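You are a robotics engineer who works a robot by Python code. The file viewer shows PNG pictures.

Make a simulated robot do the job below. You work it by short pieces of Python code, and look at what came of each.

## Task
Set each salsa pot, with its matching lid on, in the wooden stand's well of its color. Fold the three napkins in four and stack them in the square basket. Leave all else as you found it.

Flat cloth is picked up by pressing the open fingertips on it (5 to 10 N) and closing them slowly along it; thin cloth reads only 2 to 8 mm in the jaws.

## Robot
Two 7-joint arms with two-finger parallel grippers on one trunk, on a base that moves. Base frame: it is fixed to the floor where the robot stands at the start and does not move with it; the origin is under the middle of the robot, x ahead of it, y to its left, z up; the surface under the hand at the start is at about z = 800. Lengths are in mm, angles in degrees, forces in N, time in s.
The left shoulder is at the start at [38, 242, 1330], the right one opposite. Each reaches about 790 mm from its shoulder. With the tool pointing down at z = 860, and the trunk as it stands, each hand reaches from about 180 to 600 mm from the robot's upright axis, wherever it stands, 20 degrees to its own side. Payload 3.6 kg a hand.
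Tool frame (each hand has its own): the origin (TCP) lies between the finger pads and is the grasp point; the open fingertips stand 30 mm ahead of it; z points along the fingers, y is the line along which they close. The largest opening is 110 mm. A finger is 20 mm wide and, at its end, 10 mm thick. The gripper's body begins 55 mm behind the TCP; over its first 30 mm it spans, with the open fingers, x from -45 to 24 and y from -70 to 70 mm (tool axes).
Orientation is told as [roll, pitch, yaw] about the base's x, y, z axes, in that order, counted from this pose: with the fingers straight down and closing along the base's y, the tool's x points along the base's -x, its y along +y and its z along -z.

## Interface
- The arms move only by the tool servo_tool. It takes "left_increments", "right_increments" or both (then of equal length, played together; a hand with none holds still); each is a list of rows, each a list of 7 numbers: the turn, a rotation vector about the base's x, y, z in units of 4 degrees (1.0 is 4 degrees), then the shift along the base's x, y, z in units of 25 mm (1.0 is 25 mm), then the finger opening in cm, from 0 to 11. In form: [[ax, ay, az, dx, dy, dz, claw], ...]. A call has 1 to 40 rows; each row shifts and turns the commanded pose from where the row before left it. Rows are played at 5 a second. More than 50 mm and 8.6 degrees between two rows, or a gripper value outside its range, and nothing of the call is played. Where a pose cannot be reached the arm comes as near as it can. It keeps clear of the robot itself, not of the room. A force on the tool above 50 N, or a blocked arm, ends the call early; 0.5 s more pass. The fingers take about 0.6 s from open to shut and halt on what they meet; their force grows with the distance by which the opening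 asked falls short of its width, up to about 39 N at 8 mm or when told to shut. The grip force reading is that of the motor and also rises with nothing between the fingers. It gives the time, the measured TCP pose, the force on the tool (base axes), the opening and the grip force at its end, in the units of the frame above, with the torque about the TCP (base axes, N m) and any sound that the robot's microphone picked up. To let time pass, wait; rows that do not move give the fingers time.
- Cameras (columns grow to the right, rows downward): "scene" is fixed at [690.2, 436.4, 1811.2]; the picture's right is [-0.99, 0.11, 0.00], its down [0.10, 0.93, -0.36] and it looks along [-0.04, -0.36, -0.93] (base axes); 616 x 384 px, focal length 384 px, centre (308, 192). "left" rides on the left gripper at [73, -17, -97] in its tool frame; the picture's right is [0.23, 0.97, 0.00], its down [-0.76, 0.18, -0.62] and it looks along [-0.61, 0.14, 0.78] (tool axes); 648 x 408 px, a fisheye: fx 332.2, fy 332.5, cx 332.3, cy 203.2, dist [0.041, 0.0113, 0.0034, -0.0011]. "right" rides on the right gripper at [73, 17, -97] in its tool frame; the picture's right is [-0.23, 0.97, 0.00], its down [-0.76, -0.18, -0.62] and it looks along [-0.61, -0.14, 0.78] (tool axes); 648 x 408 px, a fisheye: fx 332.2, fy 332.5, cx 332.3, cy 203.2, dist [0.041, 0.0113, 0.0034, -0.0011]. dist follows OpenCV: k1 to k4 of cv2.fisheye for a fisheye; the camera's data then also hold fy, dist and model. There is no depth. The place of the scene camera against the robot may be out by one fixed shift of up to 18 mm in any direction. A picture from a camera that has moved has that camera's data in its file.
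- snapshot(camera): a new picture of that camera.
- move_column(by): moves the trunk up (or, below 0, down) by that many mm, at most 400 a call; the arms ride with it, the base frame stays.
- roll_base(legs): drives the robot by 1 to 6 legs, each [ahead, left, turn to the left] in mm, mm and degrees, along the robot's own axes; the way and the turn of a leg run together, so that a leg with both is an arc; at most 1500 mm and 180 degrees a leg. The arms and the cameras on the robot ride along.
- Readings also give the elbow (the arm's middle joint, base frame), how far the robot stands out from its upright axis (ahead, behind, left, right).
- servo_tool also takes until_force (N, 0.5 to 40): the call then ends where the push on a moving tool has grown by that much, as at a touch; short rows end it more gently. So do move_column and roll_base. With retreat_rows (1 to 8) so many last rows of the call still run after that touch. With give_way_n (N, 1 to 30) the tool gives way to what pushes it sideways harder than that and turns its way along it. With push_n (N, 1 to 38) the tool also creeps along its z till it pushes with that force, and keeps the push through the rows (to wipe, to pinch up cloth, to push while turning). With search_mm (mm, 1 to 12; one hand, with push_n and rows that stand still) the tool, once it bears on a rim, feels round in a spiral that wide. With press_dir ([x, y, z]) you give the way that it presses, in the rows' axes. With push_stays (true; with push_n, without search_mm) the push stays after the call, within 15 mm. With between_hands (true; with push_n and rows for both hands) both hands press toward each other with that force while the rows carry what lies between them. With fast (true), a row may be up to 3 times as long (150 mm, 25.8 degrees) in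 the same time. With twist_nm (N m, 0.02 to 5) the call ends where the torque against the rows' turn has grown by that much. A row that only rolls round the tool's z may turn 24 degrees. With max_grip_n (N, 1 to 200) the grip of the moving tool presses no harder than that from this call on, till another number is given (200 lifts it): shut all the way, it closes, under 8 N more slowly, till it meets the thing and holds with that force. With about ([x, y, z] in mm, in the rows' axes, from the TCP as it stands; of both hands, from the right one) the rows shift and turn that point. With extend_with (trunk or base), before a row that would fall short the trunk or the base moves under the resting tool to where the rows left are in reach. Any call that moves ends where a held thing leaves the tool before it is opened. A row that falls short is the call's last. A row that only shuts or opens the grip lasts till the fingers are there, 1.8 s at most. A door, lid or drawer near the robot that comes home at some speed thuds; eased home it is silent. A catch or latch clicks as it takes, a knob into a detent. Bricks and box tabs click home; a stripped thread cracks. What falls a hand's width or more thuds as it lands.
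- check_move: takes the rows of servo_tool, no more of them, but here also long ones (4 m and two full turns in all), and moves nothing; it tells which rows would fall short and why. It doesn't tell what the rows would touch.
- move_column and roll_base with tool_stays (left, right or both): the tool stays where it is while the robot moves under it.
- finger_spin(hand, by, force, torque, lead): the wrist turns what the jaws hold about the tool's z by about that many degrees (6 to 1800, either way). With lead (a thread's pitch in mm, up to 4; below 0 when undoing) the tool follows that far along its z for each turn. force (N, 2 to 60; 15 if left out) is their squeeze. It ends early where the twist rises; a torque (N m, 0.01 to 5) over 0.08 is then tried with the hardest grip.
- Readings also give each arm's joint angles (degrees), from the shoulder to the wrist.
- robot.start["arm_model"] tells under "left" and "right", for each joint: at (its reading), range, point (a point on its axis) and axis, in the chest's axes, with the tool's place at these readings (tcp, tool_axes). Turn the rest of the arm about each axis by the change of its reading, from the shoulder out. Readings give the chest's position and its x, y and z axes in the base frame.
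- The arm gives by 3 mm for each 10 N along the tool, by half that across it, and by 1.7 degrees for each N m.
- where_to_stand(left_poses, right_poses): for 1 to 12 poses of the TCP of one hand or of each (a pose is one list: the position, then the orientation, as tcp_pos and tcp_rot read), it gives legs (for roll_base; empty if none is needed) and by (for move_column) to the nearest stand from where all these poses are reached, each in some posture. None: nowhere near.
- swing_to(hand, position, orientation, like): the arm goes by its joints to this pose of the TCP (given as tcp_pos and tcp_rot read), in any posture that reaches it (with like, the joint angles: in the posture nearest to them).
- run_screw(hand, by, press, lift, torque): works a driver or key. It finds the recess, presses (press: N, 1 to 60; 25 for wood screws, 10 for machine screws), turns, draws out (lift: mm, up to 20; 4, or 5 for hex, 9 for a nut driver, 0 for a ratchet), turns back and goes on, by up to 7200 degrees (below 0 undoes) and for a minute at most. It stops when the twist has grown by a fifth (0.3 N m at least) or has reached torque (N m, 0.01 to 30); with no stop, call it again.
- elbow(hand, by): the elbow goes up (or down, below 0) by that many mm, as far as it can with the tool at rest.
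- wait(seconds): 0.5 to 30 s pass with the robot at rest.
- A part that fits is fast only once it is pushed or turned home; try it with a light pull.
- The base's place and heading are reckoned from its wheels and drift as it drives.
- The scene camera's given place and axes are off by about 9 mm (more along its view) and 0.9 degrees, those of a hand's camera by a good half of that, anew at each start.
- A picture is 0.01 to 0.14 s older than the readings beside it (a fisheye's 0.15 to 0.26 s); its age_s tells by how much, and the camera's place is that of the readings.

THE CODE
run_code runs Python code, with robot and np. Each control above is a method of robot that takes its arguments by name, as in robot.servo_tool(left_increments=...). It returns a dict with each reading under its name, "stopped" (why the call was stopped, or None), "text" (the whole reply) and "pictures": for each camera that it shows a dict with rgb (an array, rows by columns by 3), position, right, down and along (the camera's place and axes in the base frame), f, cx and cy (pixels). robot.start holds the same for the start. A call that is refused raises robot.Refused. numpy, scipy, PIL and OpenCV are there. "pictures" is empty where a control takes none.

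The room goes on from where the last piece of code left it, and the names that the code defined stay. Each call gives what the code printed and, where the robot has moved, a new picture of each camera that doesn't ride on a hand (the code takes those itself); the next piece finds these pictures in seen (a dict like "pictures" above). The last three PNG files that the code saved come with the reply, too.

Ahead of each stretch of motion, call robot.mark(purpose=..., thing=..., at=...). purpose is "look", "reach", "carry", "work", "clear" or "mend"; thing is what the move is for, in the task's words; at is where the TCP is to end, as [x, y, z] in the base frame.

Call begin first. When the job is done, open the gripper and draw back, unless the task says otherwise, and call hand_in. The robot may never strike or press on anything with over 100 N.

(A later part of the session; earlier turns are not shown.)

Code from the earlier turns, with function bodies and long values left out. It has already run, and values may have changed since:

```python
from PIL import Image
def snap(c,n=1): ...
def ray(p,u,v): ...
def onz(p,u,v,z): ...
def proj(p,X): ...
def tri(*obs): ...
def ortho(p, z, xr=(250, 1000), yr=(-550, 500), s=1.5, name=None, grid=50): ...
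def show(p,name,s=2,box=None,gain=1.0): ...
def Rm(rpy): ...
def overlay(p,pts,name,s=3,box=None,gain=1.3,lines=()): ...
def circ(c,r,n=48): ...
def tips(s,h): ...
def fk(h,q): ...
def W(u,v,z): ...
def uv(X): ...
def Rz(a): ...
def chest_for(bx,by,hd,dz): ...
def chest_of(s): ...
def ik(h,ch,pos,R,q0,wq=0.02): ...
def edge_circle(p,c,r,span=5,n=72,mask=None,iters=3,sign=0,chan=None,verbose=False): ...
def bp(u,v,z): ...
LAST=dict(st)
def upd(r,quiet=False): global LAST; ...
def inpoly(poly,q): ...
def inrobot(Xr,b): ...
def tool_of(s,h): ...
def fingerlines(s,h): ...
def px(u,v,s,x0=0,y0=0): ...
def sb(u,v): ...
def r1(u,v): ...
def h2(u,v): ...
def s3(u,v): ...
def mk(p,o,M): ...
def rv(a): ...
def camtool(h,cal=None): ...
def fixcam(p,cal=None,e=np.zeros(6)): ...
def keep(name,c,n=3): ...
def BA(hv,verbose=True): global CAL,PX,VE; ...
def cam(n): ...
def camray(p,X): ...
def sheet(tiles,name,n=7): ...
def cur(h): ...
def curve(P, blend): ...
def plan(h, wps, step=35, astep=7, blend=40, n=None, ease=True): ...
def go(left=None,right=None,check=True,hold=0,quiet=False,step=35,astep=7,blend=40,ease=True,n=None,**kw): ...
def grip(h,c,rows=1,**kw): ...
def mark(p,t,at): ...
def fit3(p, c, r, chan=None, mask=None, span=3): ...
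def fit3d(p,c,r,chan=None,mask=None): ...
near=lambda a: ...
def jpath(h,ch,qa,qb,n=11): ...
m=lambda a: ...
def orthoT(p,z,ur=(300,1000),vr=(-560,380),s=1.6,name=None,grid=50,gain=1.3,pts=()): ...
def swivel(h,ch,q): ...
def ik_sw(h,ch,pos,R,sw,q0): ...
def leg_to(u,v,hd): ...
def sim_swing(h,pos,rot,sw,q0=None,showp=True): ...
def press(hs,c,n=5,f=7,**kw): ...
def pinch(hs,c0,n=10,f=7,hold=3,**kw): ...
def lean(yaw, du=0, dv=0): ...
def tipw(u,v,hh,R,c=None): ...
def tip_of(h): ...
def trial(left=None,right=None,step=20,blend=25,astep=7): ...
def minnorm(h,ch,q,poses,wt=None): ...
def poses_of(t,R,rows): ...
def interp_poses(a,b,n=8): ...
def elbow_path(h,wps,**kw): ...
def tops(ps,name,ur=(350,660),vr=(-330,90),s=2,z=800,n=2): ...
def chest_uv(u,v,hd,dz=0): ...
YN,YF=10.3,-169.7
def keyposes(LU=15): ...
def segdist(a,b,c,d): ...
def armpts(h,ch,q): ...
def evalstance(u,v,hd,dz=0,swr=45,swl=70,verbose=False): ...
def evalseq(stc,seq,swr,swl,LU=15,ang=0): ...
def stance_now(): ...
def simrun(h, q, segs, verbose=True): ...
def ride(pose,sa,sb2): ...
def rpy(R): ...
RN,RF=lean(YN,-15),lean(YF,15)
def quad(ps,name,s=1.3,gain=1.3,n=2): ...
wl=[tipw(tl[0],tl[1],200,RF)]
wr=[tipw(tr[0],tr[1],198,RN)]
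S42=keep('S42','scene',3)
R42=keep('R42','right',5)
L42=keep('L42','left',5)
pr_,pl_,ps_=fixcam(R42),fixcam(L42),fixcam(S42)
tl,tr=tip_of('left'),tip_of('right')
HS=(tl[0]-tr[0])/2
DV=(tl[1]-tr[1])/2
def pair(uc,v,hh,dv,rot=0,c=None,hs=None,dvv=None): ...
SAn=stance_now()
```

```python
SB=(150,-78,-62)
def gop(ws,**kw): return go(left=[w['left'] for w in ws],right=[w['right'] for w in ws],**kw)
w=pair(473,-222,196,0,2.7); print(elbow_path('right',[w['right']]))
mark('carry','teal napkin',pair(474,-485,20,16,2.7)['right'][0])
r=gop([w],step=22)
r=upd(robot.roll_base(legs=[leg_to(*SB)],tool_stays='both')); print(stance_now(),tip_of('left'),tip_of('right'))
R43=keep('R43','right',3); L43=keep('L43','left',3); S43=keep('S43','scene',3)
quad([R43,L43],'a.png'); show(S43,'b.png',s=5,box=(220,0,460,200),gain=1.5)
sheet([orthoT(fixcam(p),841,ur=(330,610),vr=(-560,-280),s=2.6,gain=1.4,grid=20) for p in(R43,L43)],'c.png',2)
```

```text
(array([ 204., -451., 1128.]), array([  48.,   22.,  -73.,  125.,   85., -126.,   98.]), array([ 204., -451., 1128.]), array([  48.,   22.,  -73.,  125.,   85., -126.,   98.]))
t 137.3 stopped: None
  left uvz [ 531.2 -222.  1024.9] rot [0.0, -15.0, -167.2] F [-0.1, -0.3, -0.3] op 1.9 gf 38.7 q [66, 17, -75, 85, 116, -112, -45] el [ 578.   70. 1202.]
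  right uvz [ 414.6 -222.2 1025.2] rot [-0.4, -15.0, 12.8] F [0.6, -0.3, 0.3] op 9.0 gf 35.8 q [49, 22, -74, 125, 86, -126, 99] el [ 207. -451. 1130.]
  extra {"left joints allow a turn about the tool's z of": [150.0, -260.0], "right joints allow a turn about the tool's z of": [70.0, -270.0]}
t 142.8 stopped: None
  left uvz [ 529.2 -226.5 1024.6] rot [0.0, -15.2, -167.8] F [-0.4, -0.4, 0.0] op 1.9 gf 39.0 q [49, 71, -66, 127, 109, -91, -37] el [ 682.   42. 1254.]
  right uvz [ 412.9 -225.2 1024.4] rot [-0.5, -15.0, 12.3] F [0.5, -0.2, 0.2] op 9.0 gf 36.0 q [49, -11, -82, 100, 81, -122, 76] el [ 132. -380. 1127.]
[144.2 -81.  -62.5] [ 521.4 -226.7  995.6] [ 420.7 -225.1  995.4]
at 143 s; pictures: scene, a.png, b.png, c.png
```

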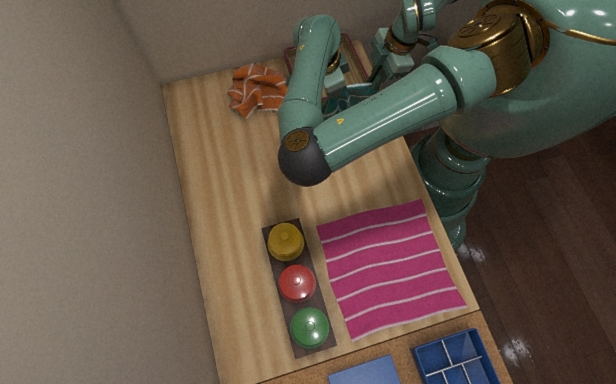

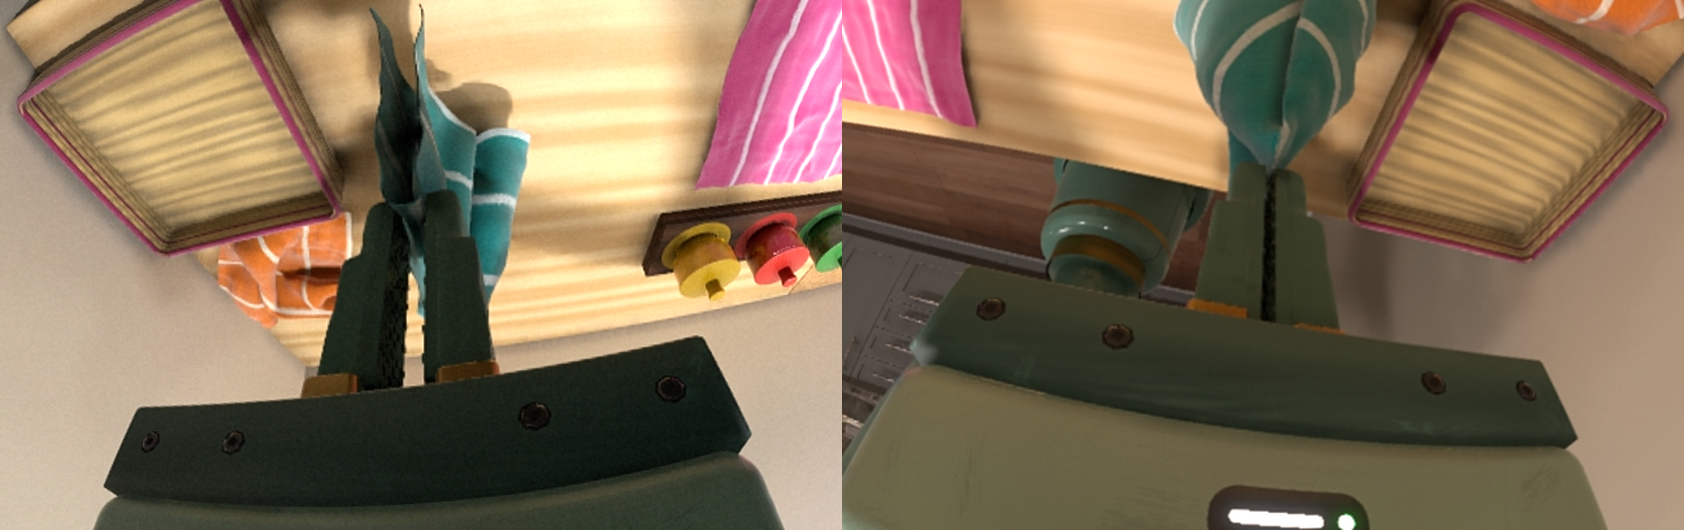

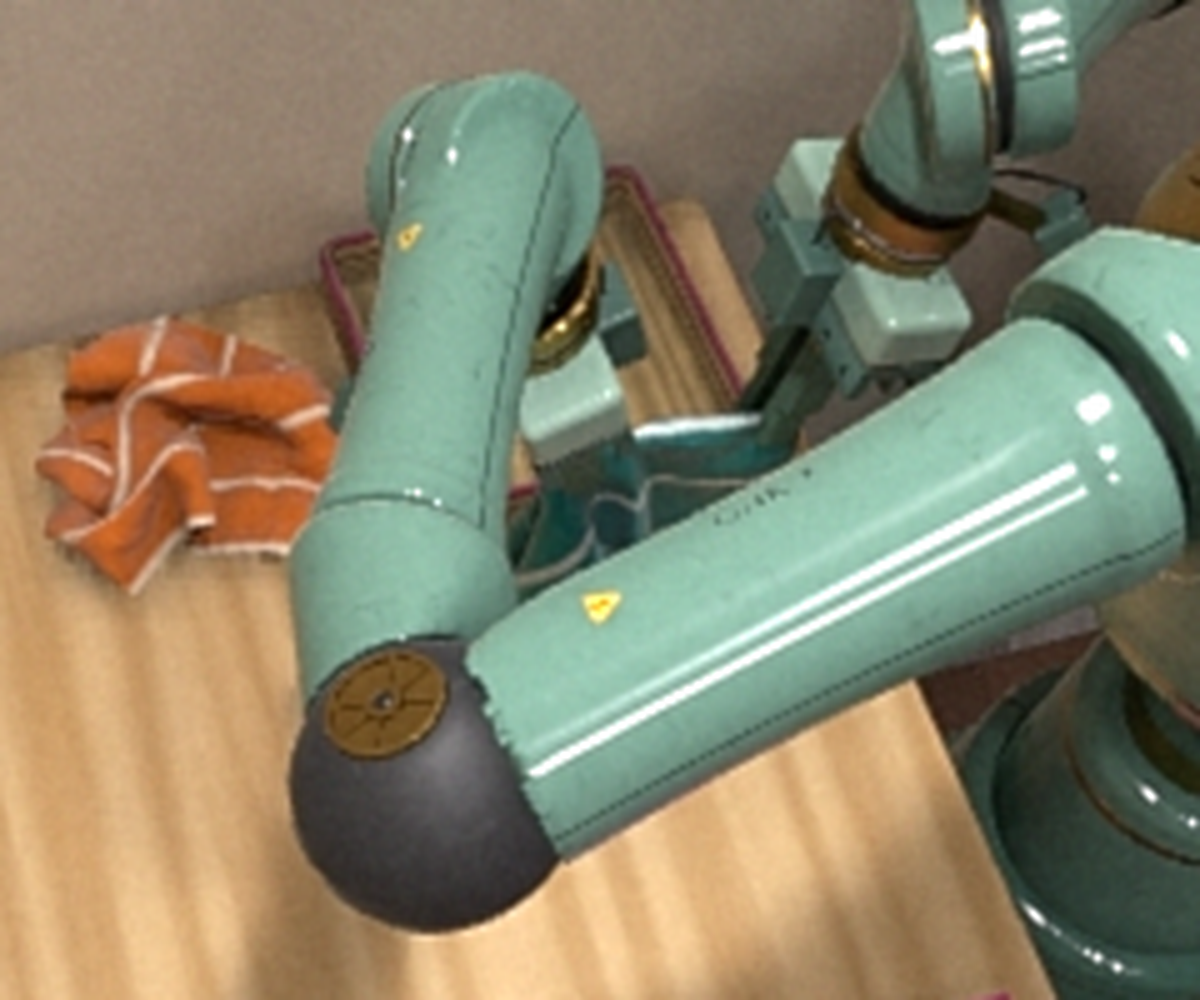

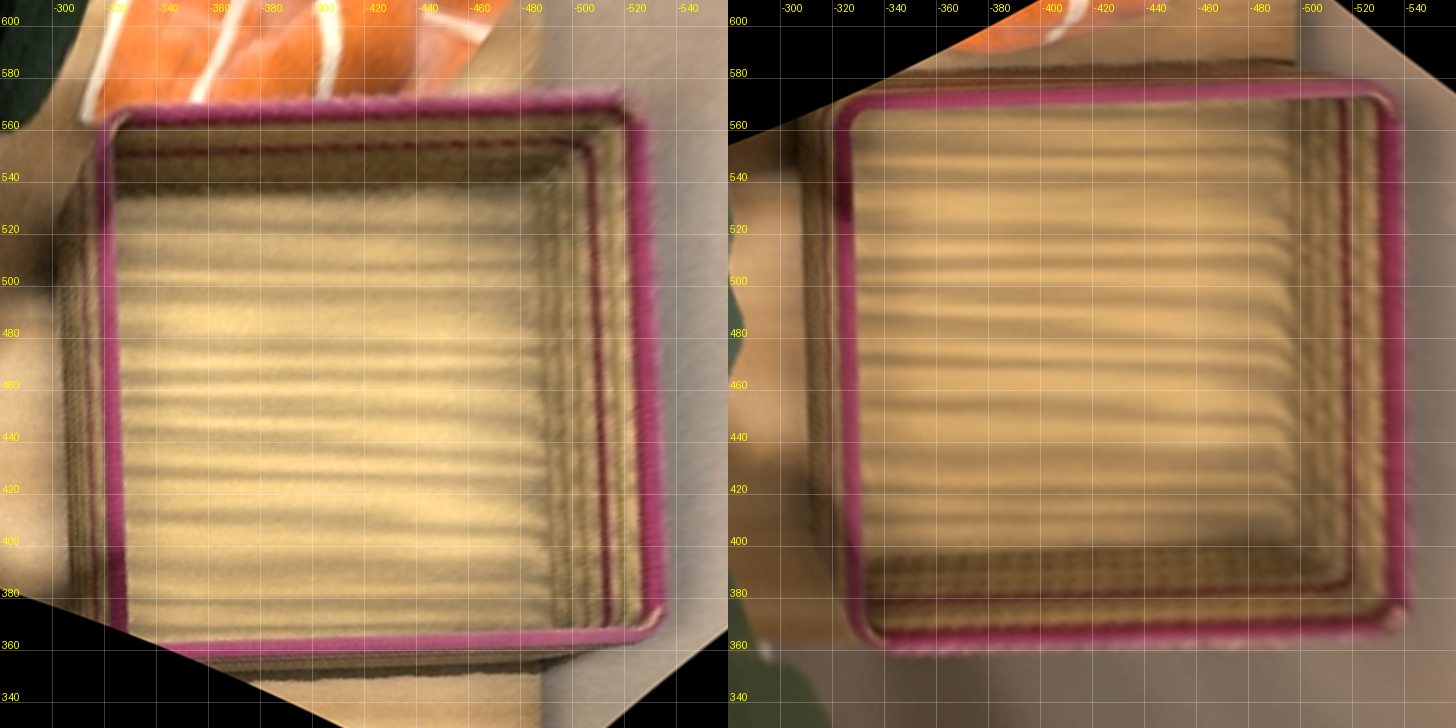

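```python
HS,DV=50.4,-2.0
ws=[pair(469,v,hh,dv,1.8) for v,hh,dv in((-290,158,0),(-380,114,5),(-445,68,13),(-474,38,16),(-484,22,16))]
print(elbow_path('right',[w['right'] for w in ws]))
r=gop(ws,step=16,blend=25)
R44=keep('R44','right',2); L44=keep('L44','left',2); S44=keep('S44','scene',3)
quad([R44,L44],'a.png',gain=1.5); show(S44,'b.png',s=6,box=(230,0,430,160),gain=1.5)
```

```text
(array([  74., -416., 1115.]), array([ 48.,   2., -77.,  82.,  61., -94.,  39.]), array([  86., -408., 1115.]), array([ 48.,  -1., -81.,  61.,  48., -73.,  26.]))
t 147.3 stopped: None
  left uvz [ 527.  -476.4  850.2] rot [16.1, -14.8, -169.9] F [0.2, -0.2, 0.3] op 1.9 gf 38.8 q [47, 22, -63, 58, 85, -67, -73] el [ 567. -153. 1128.]
  right uvz [ 410.3 -475.7  850.3] rot [-16.3, -15.0, 14.4] F [0.4, -0.6, 0.7] op 9.0 gf 36.4 q [48, 0, -81, 61, 48, -72, 26] el [  84. -411. 1116.]
  extra {"left joints allow a turn about the tool's z of": [90.0, -250.0], "right joints allow a turn about the tool's z of": [140.0, -220.0]}
at 147 s; pictures: scene, a.png, b.png
```

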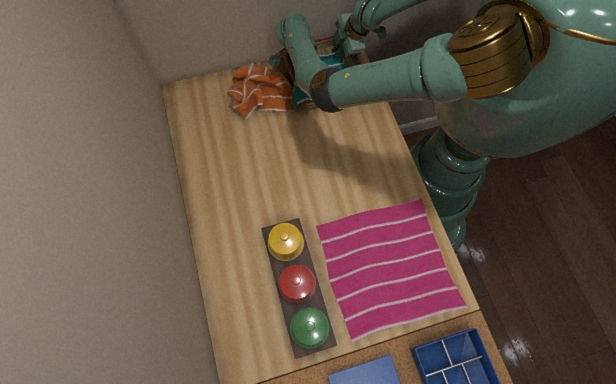

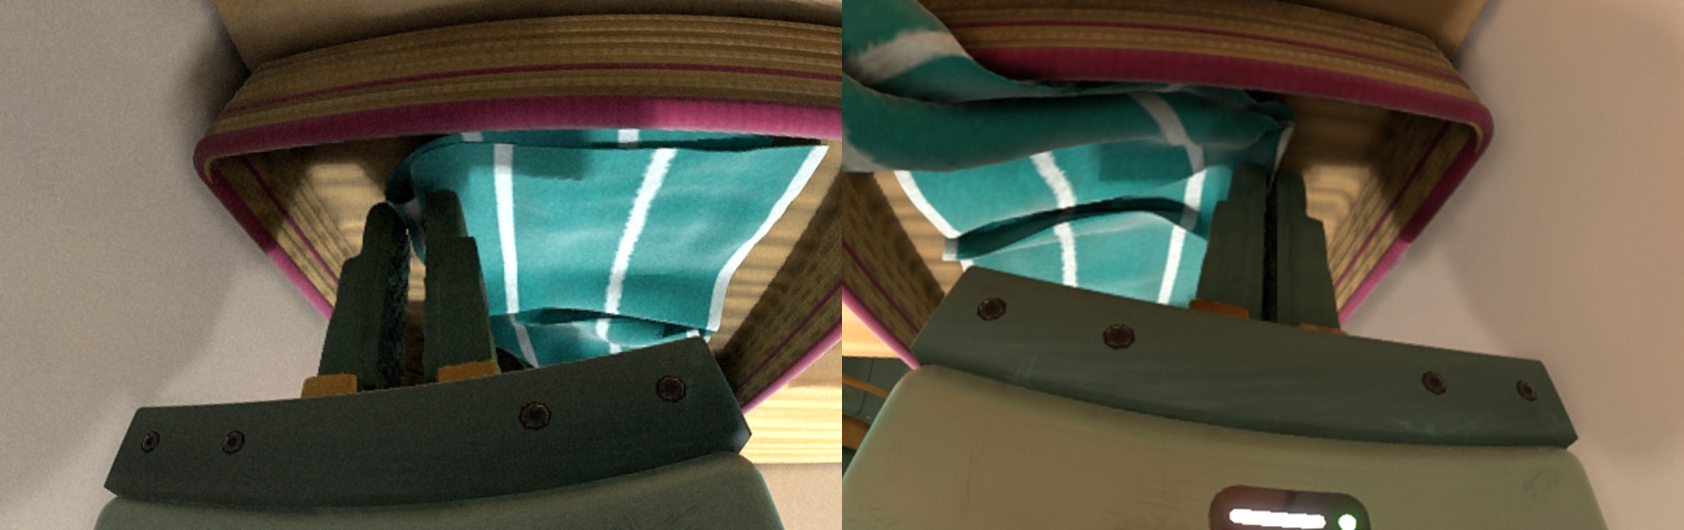

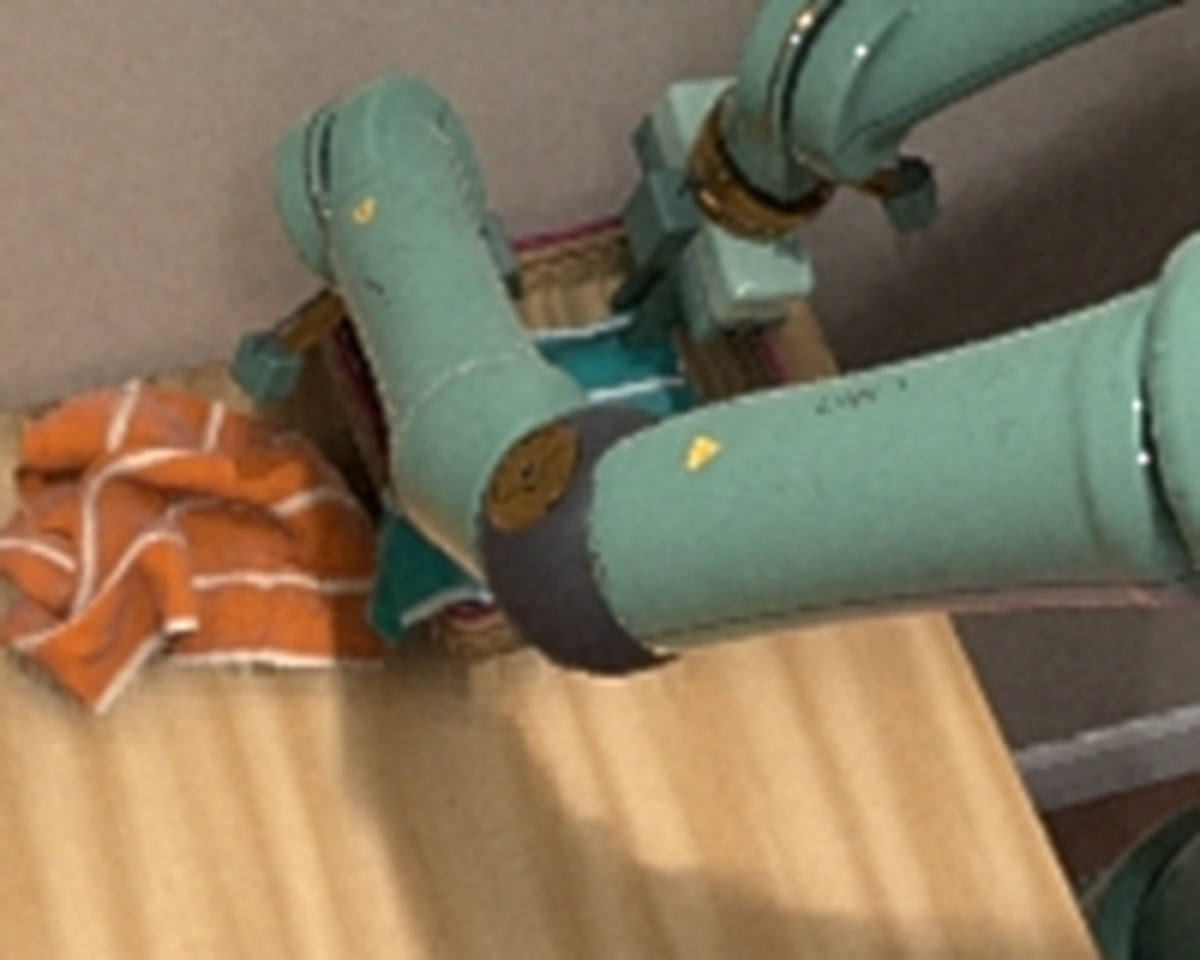

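```python
def show(p,name,s=2,box=None,gain=1.0):
    im=Image.fromarray(np.clip(p['rgb'].astype(float)*gain,0,255).astype(np.uint8))
    if box: im=im.crop(box)
    im.resize((int(im.width*s),int(im.height*s)),Image.LANCZOS).save(name)
R44=keep('R44','right',5); L44=keep('L44','left',5)
sheet([orthoT(fixcam(p),z,ur=(340,620),vr=(-550,-290),s=2.6,gain=1.7,grid=20) for p,z in((R44,812),(L44,812),(S44,845),(L44,845))],'a.png',2)
show(L44,'b.png',s=4,box=(0,0,400,300),gain=2.2); show(R44,'c.png',s=4,box=(270,60,648,330),gain=1.5)
```

```text
at 147 s; pictures: a.png, b.png, c.png
```

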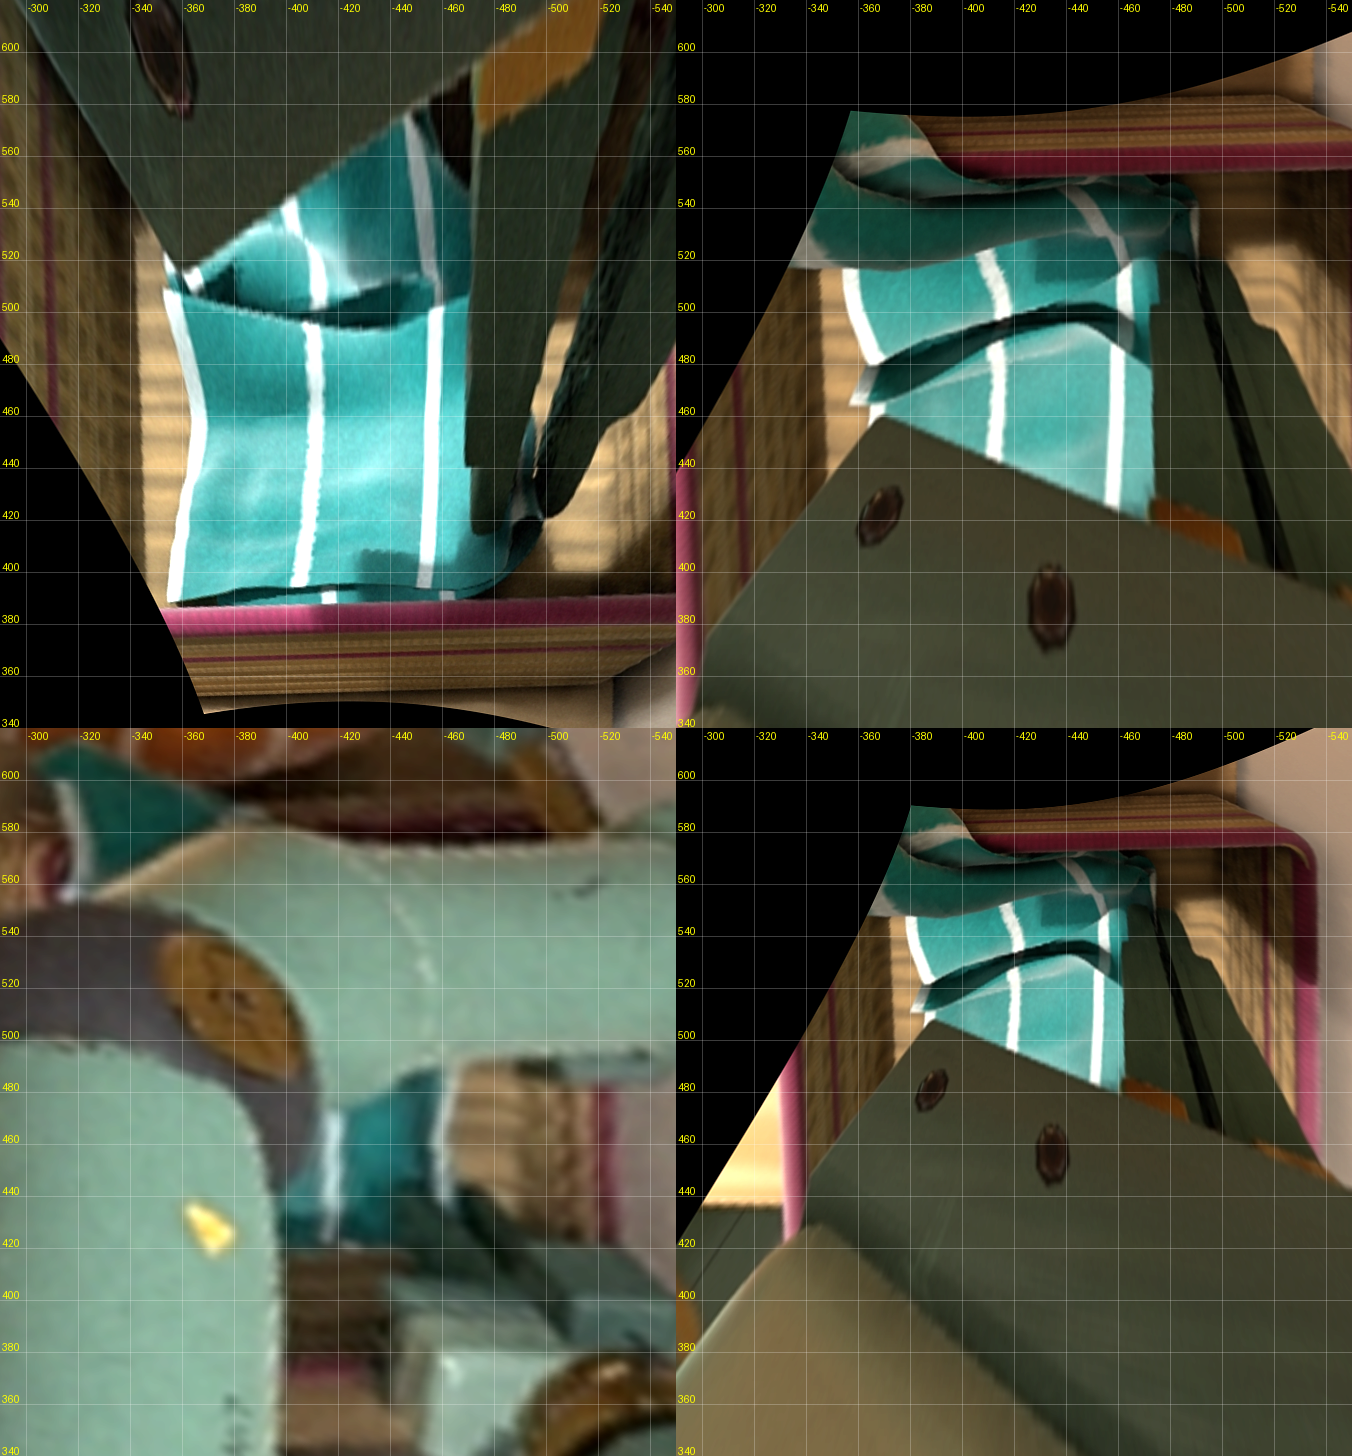

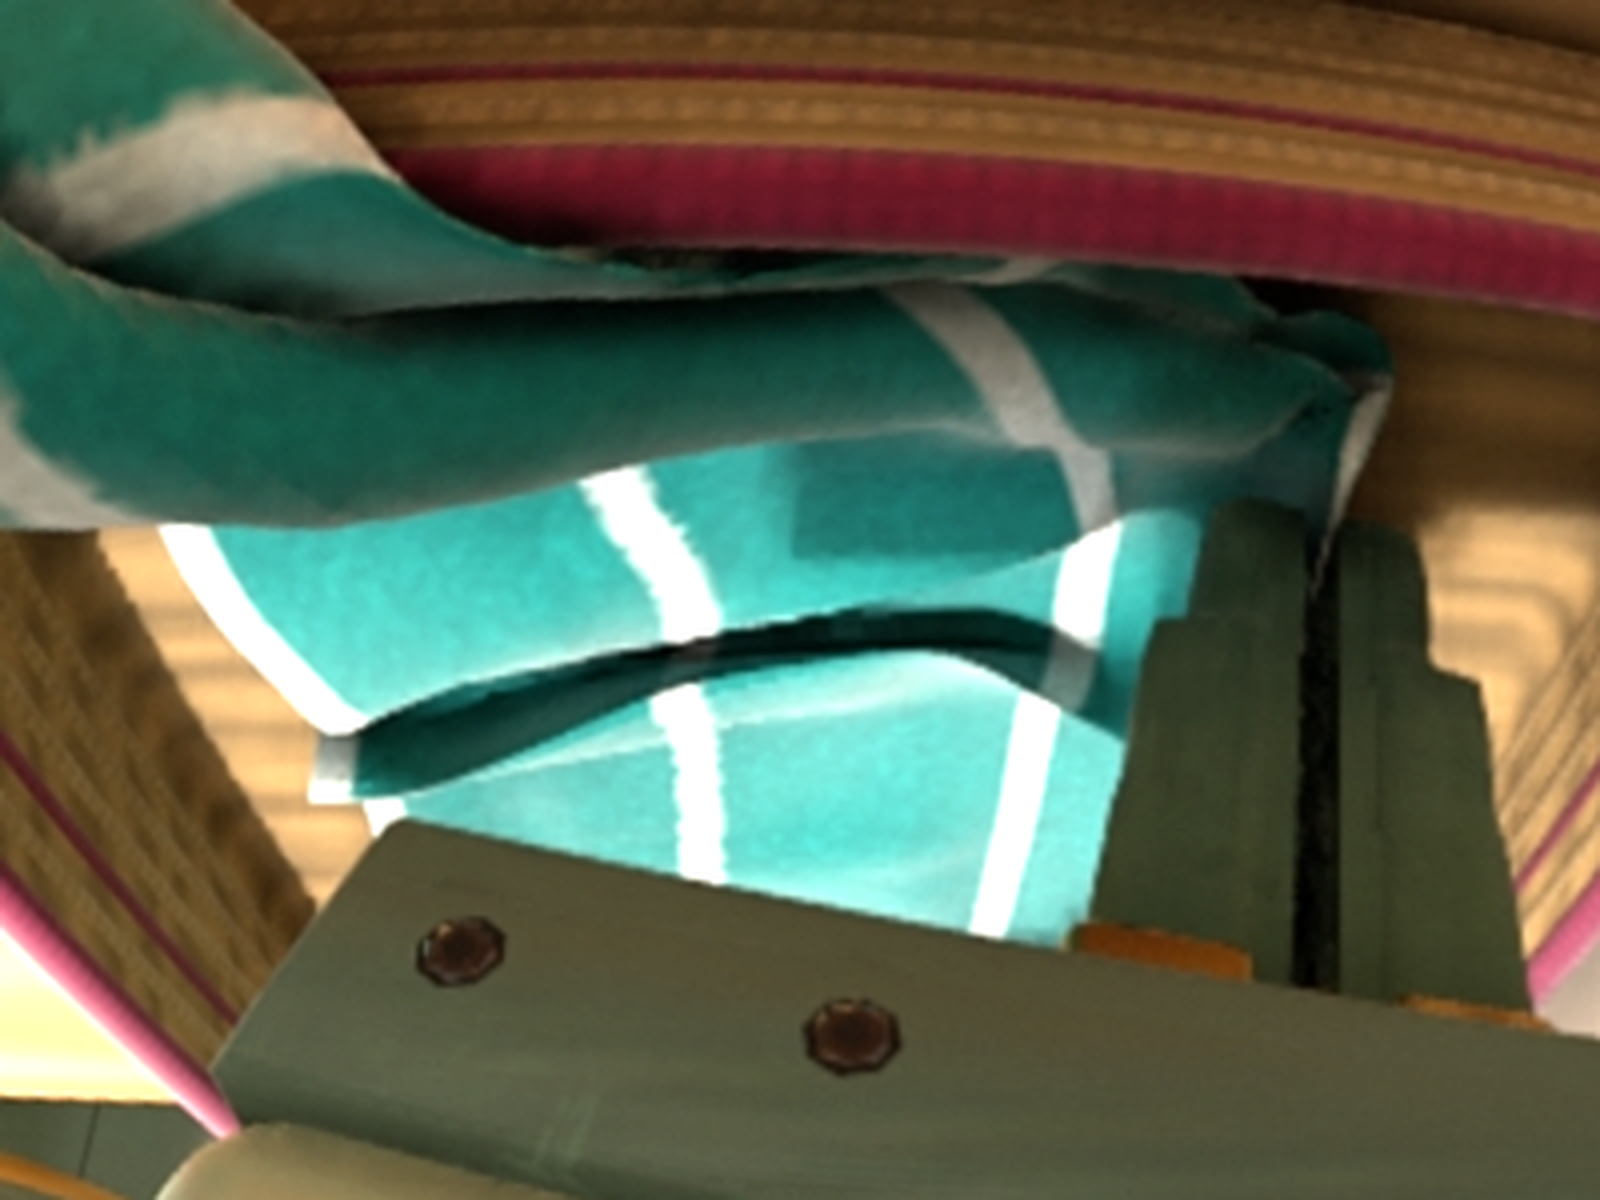

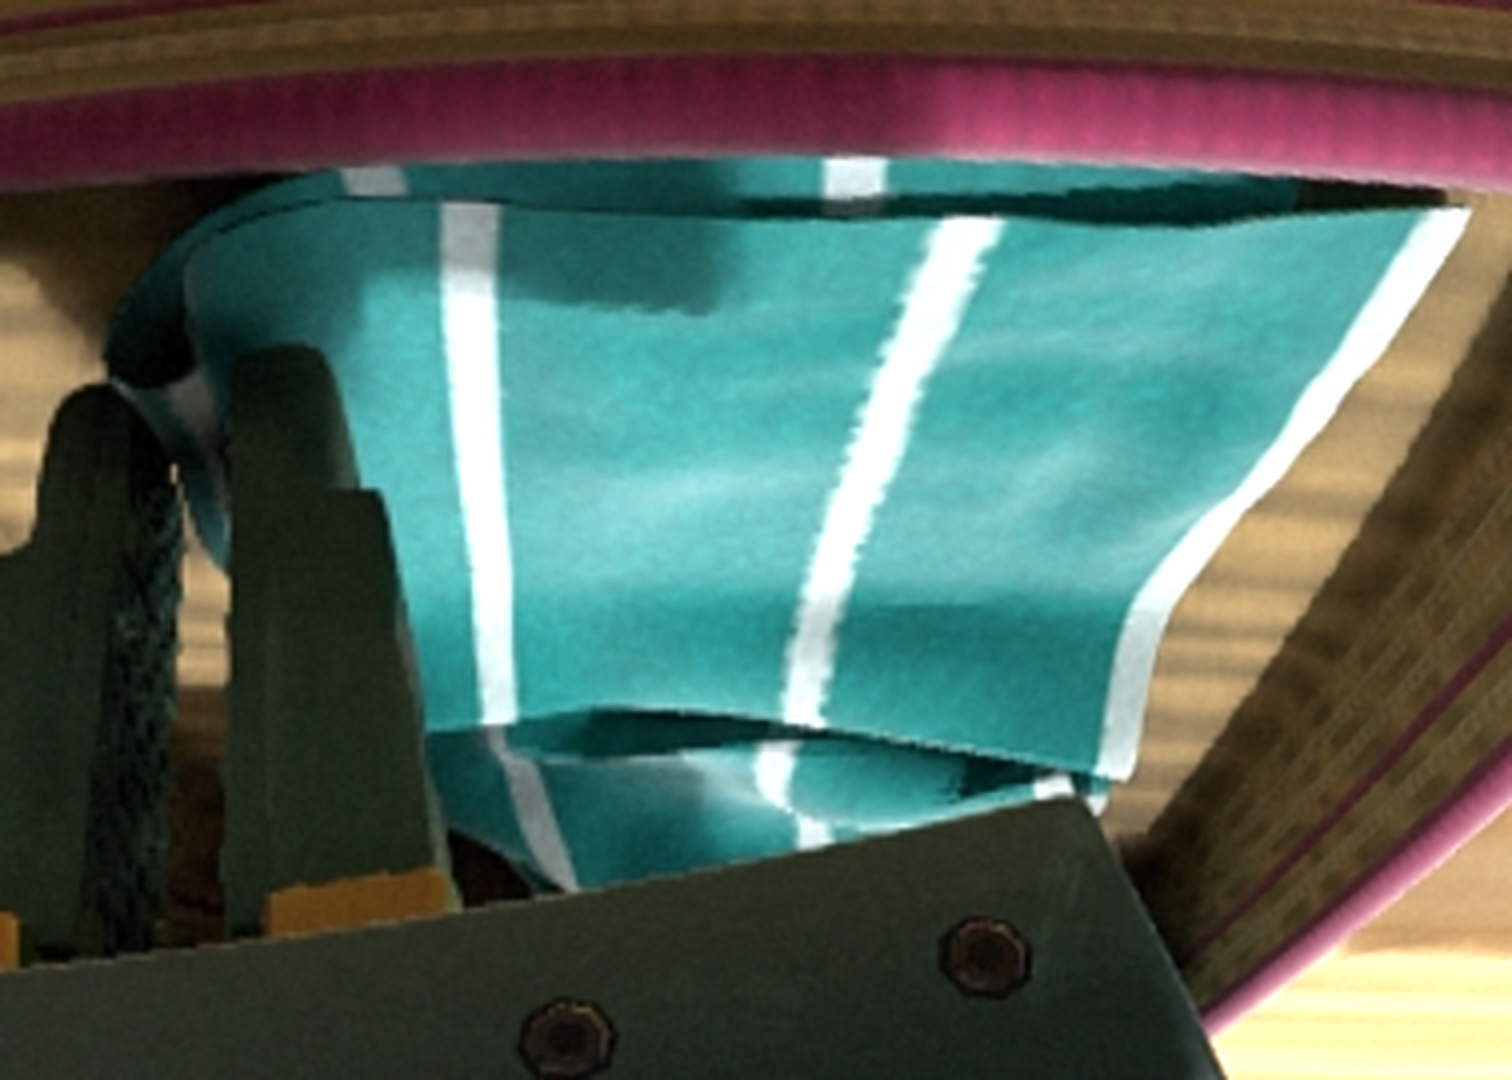

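```python
SBn=stance_now(); SC=(140,0,-4)
def P(uc,v,hh,rot,dv=0): return pair(uc,v,hh,dv,rot)
for h in('right','left'):
    segs=[(SBn,cur(h)),(SBn,P(469,-430,150,2,8)[h][:2]),(SBn,P(480,-340,225,15)[h][:2]),(SBn,P(530,-200,225,45)[h][:2]),(SC,P(530,-200,225,45)[h][:2])]
    segs+=[(SC,P(*a)[h][:2]) for a in((630,-205,200,90),(560,-205,130,90),(440,-205,16,90))]
    simrun(h,LAST[h+'_joint angles'],segs)
```

```text
right [ 411. -426.  979.] err 0 margin 23 min elv -438 [  53    2  -73   86   71 -102   41] [  75. -438. 1137.]
  right [ 423. -353. 1054.] err 0 margin 20 min elv -441 [  59   -3  -71   92   91 -114   43] [ 106. -441. 1165.]
  right [ 487. -240. 1054.] err 0 margin 0 min elv -431 [  58  -23  -74   73   91 -111   15] [ 184. -366. 1179.]
  right [ 487. -240. 1054.] err 0 margin 12 min elv -502 [  43   57  -52  130   96 -103   45] [ 279. -502. 1198.]
  right [ 628. -263. 1029.] err 0 margin 21 min elv -495 [  54   37  -50   84  108 -112  -23] [ 365. -429. 1181.]
  right [ 558. -263.  959.] err 0 margin 48 min elv -453 [  39   43  -48   96   98 -101  -25] [ 305. -453. 1147.]
  right [ 438. -263.  845.] err 0 margin 40 min elv -469 [ 15  49 -48 104  77 -80 -33] [ 211. -469. 1118.]
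  left [ 527. -426.  979.] err 0 margin 49 min elv -143 [ 55  38 -65  88 101 -91 -47] [ 628. -114. 1181.]
  left [ 537. -327. 1054.] err 0 margin 32 min elv -102 [  60   57  -66  112  115 -100  -22] [ 673.  -39. 1236.]
  left [ 573. -160. 1054.] err 0 margin 8 min elv -7 [ 45  97 -67 136 102 -67 -15] [ 655.  139. 1345.]
  left [ 573. -160. 1054.] err 0 margin 11 min elv 126 [  69  -12  -68   56  106 -112  -32] [ 465.  126. 1218.]
  left [ 632. -147. 1029.] err 0 margin 11 min elv 130 [ 68  -9 -69  53  92 -96  -1] [ 469.  141. 1213.]
  left [ 562. -147.  959.] err 0 margin 15 min elv 147 [ 58  -4 -76  67  83 -91   8] [ 448.  168. 1160.]
  left [ 442. -147.  845.] err 0 margin 19 min elv 172 [ 42  -3 -87  74  64 -79  15] [ 390.  180. 1092.]
at 147 s; pictures: none, as the robot has not moved
```

```python
SM=(140,-5,-20)
def along(uc,v,rot,d): o=Rz(rot)@np.array([0,-d,0]); return uc+o[0],v+o[1]
END=(440,-183); LAY=[P(*along(*END,75,d),hh,75) for d,hh in((200,215),(145,150),(85,85),(30,32),(0,16))]
for h in('right','left'):
    top=P(450,-425,250,2,3)[h][:2]
    segs=[(SBn,cur(h)),(SBn,P(465,-440,150,2,8)[h][:2]),(SBn,top),(SM,ride(top,SBn,SM))]+[(SM,w[h][:2]) for w in LAY]
    simrun(h,LAST[h+'_joint angles'],segs)
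```

```text
right [ 407. -436.  979.] err 0 margin 23 min elv -443 [  54    4  -73   86   71 -102   40] [  70. -443. 1139.]
  right [ 392. -423. 1079.] err 0 margin 27 min elv -474 [  63    6  -69   97   93 -117   53] [  70. -474. 1182.]
  right [ 554.  -90. 1079.] err 0 margin 29 min elv -471 [  63    6  -68   97   93 -117   53] [ 351. -344. 1182.]
  right [ 616. -290. 1044.] err 0 margin 33 min elv -402 [  62   17  -52   69  102 -114  -18] [ 324. -402. 1187.]
  right [ 563. -276.  979.] err 0 margin 41 min elv -415 [  50   22  -53   81   95 -108  -17] [ 277. -415. 1141.]
  right [ 505. -261.  914.] err 0 margin 46 min elv -419 [  39   26  -54   90   85 -100  -18] [ 225. -419. 1105.]
  right [ 452. -246.  861.] err 0 margin 50 min elv -419 [ 29  29 -56  94  76 -91 -20] [ 180. -417. 1083.]
  right [ 423. -239.  845.] err 0 margin 46 min elv -418 [ 25  31 -56  98  72 -89 -20] [ 157. -418. 1077.]
  left [ 523. -436.  979.] err 0 margin 49 min elv -145 [ 56  36 -65  86 101 -92 -47] [ 623. -124. 1181.]
  left [ 508. -423. 1079.] err 0 margin 46 min elv -137 [  69   39  -68   94  118 -107  -31] [ 643. -137. 1235.]
  left [ 640.  -12. 1079.] err 0 margin 41 min elv -58 [  69   39  -68   94  118 -107  -31] [ 545.  291. 1235.]
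  left [ 650. -179. 1044.] err 0 margin 33 min elv 132 [ 72  10 -73  64 103 -96  -6] [ 544.  132. 1228.]
  left [ 597. -165.  979.] err 0 margin 34 min elv 138 [ 64  14 -77  76  94 -89   0] [ 532.  160. 1186.]
  left [ 539. -149.  914.] err 0 margin 38 min elv 164 [ 55  16 -81  83  83 -82   4] [ 511.  180. 1147.]
  left [ 486. -135.  861.] err 0 margin 39 min elv 183 [ 48  17 -85  87  73 -77   7] [ 486.  193. 1116.]
  left [ 457. -127.  845.] err 0 margin 40 min elv 194 [ 45  17 -87  89  68 -76  11] [ 475.  199. 1104.]
at 147 s; pictures: none, as the robot has not moved
```

```python
ws=[P(467,-435,130,2,9),P(462,-400,240,2,2)]
print(elbow_path('right',[w['right'] for w in ws]))
mark('mend','teal napkin',LAY[-1]['right'][0])
r=gop(ws,step=22,blend=40)
R45=keep('R45','right',2); L45=keep('L45','left',2)
r=upd(robot.roll_base(legs=[leg_to(*SM)])); print(stance_now(),tip_of('left'),tip_of('right'))
R46=keep('R46','right',2); L46=keep('L46','left',2); S46=keep('S46','scene',3)
quad([R45,L45,R46,L46],'a.png'); show(S46,'b.png',s=4,box=(200,0,480,290),gain=1.5)
```

```text
(array([  84., -461., 1172.]), array([  60.,    3.,  -69.,   97.,   91., -117.,   55.]), array([  84., -461., 1172.]), array([  60.,    3.,  -69.,   97.,   91., -117.,   55.]))
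t 150.2 stopped: None
  left uvz [ 519.4 -398.6 1069.2] rot [2.2, -15.1, -168.1] F [0.2, -0.4, 0.0] op 1.9 gf 38.6 q [67, 43, -68, 98, 118, -106, -31] el [ 657. -114. 1233.]
  right uvz [ 404.  -398.6 1069.4] rot [-2.3, -14.9, 12.5] F [0.2, -0.4, 0.5] op 9.0 gf 36.2 q [62, 4, -71, 97, 91, -116, 56] el [  84. -465. 1178.]
  extra {"left joints allow a turn about the tool's z of": [150.0, -240.0], "right joints allow a turn about the tool's z of": [110.0, -220.0]}
t 154.1 stopped: None
  left uvz [ 631.8   14.5 1068.7] rot [2.2, -15.0, -125.1] F [0.2, -0.7, 0.1] op 1.6 gf 38.8 q [67, 43, -68, 98, 118, -106, -31] el [ 538.  316. 1233.]
  right uvz [ 547.4  -64.7 1069.1] rot [-2.3, -14.9, 55.6] F [0.5, -0.1, 0.3] op 9.0 gf 36.9 q [62, 4, -71, 97, 91, -116, 56] el [ 358. -330. 1178.]
[145.5  -7.  -19.5] [ 627.1    8.2 1039.7] [ 553.6  -60.1 1040.1]
at 156 s; pictures: scene, a.png, b.png
```

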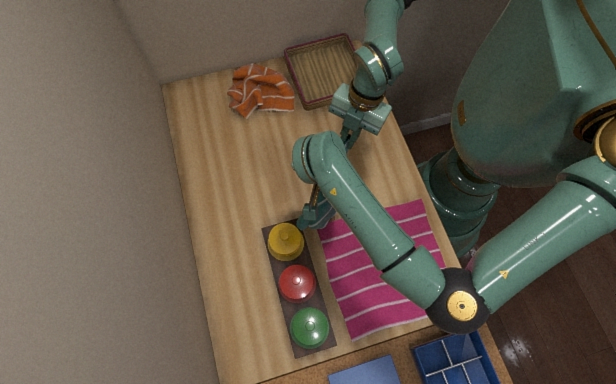

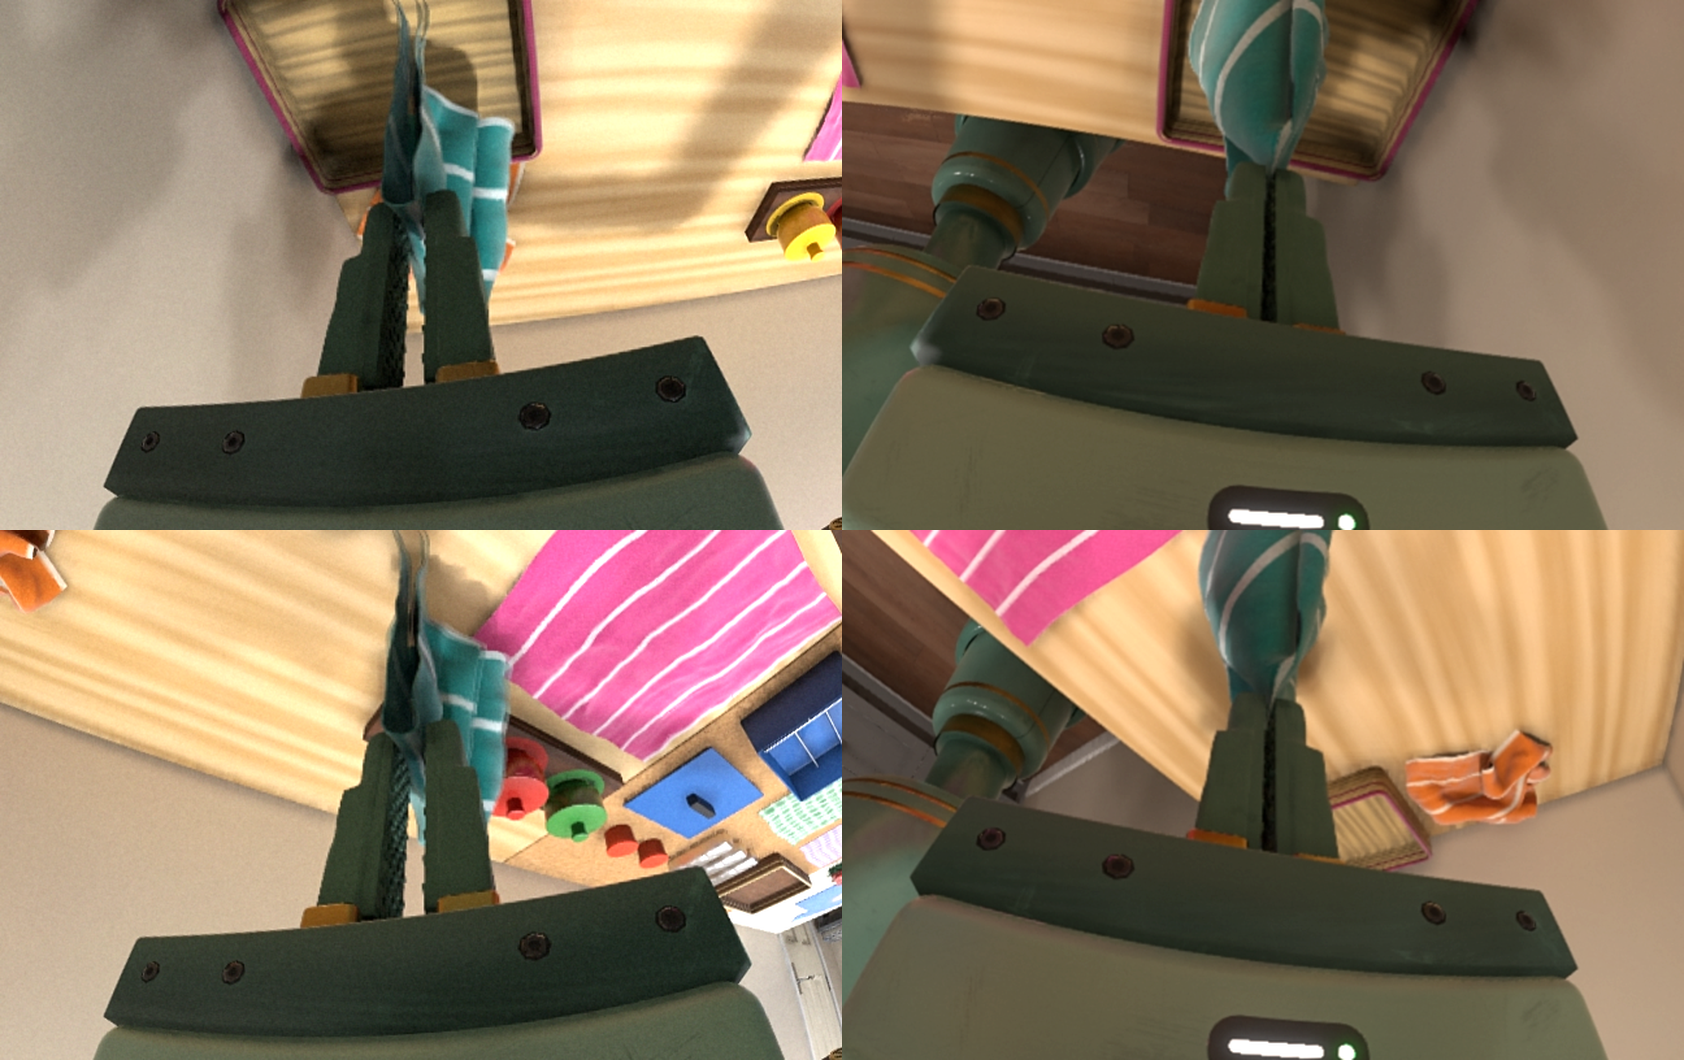

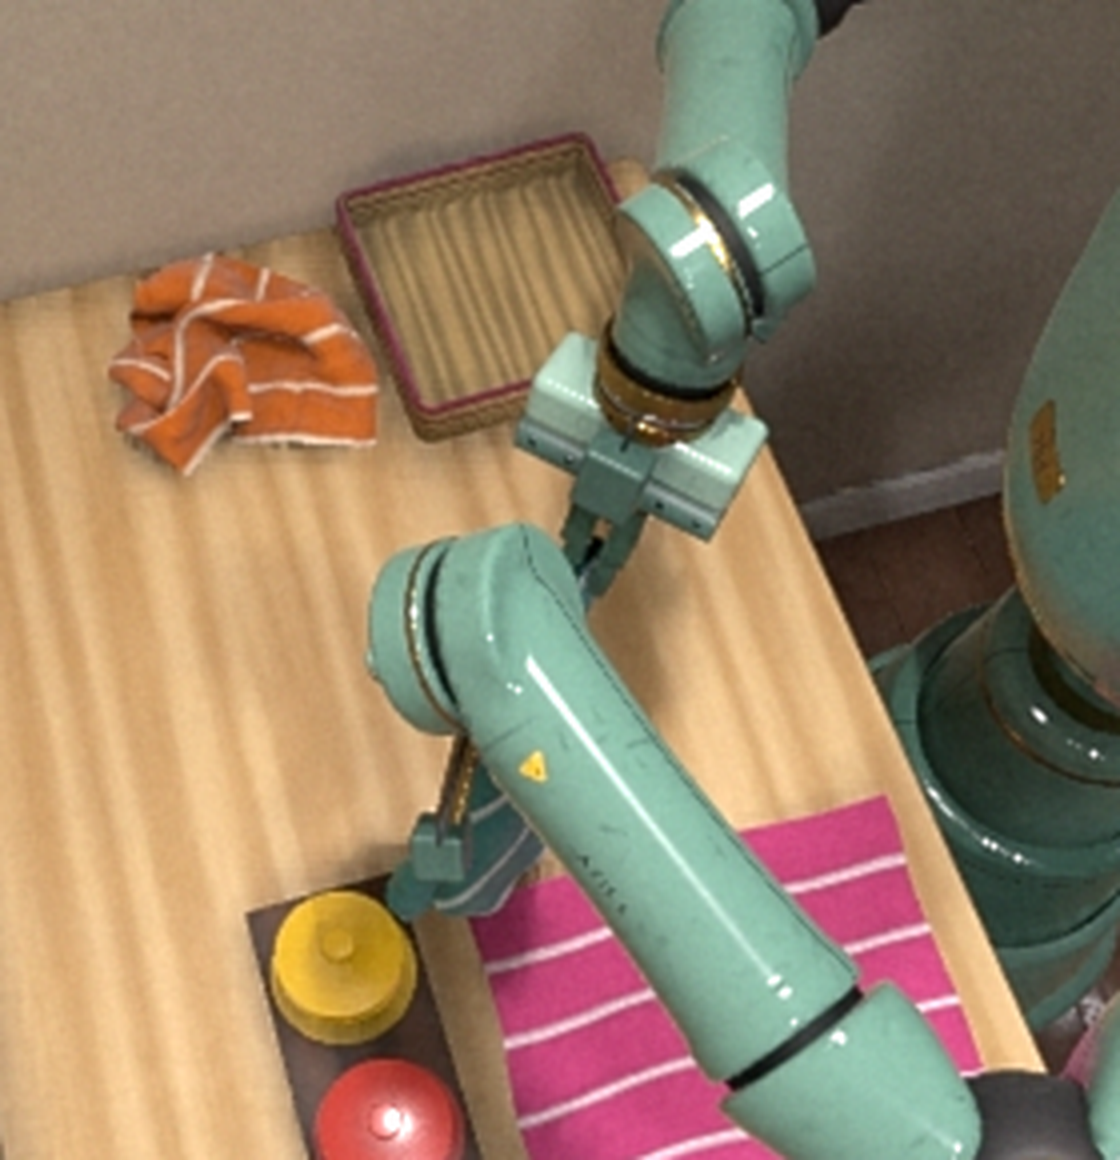

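```python
ws=[P(u,v,hh,ro) for u,v,hh,ro in((640,-140,225,70),(575,-152,150,75),(515,-168,85,75),(465,-180,32,75),(438,-186,16,75))]
print(elbow_path('right',[w['right'] for w in ws]))
r=gop(ws,step=19,blend=25)
R47=keep('R47','right',2); L47=keep('L47','left',2); S47=keep('S47','scene',3)
quad([R47,L47],'a.png'); tops([S47,L47,R47],'b.png',ur=(330,680),vr=(-330,90),z=804)
```

```text
(array([ 161., -429., 1085.]), array([ 25.,  34., -59.,  99.,  72., -86., -19.]), array([ 161., -429., 1085.]), array([ 25.,  34., -59.,  99.,  72., -86., -19.]))
t 161.6 stopped: None
  left uvz [ 454.3 -130.3  845.5] rot [0.1, -15.0, -95.0] F [0.3, -2.4, 0.4] op 1.9 gf 39.2 q [43, 16, -86, 89, 67, -77, 10] el [ 471.  198. 1100.]
  right uvz [ 421.  -241.2  845.2] rot [0.0, -15.2, 85.2] F [0.7, 1.5, 0.7] op 9.0 gf 36.9 q [25, 34, -59, 99, 72, -86, -19] el [ 161. -430. 1086.]
  extra {"left joints allow a turn about the tool's z of": [210.0, -180.0], "right joints allow a turn about the tool's z of": [210.0, -160.0]}
at 162 s; pictures: scene, a.png, b.png
```

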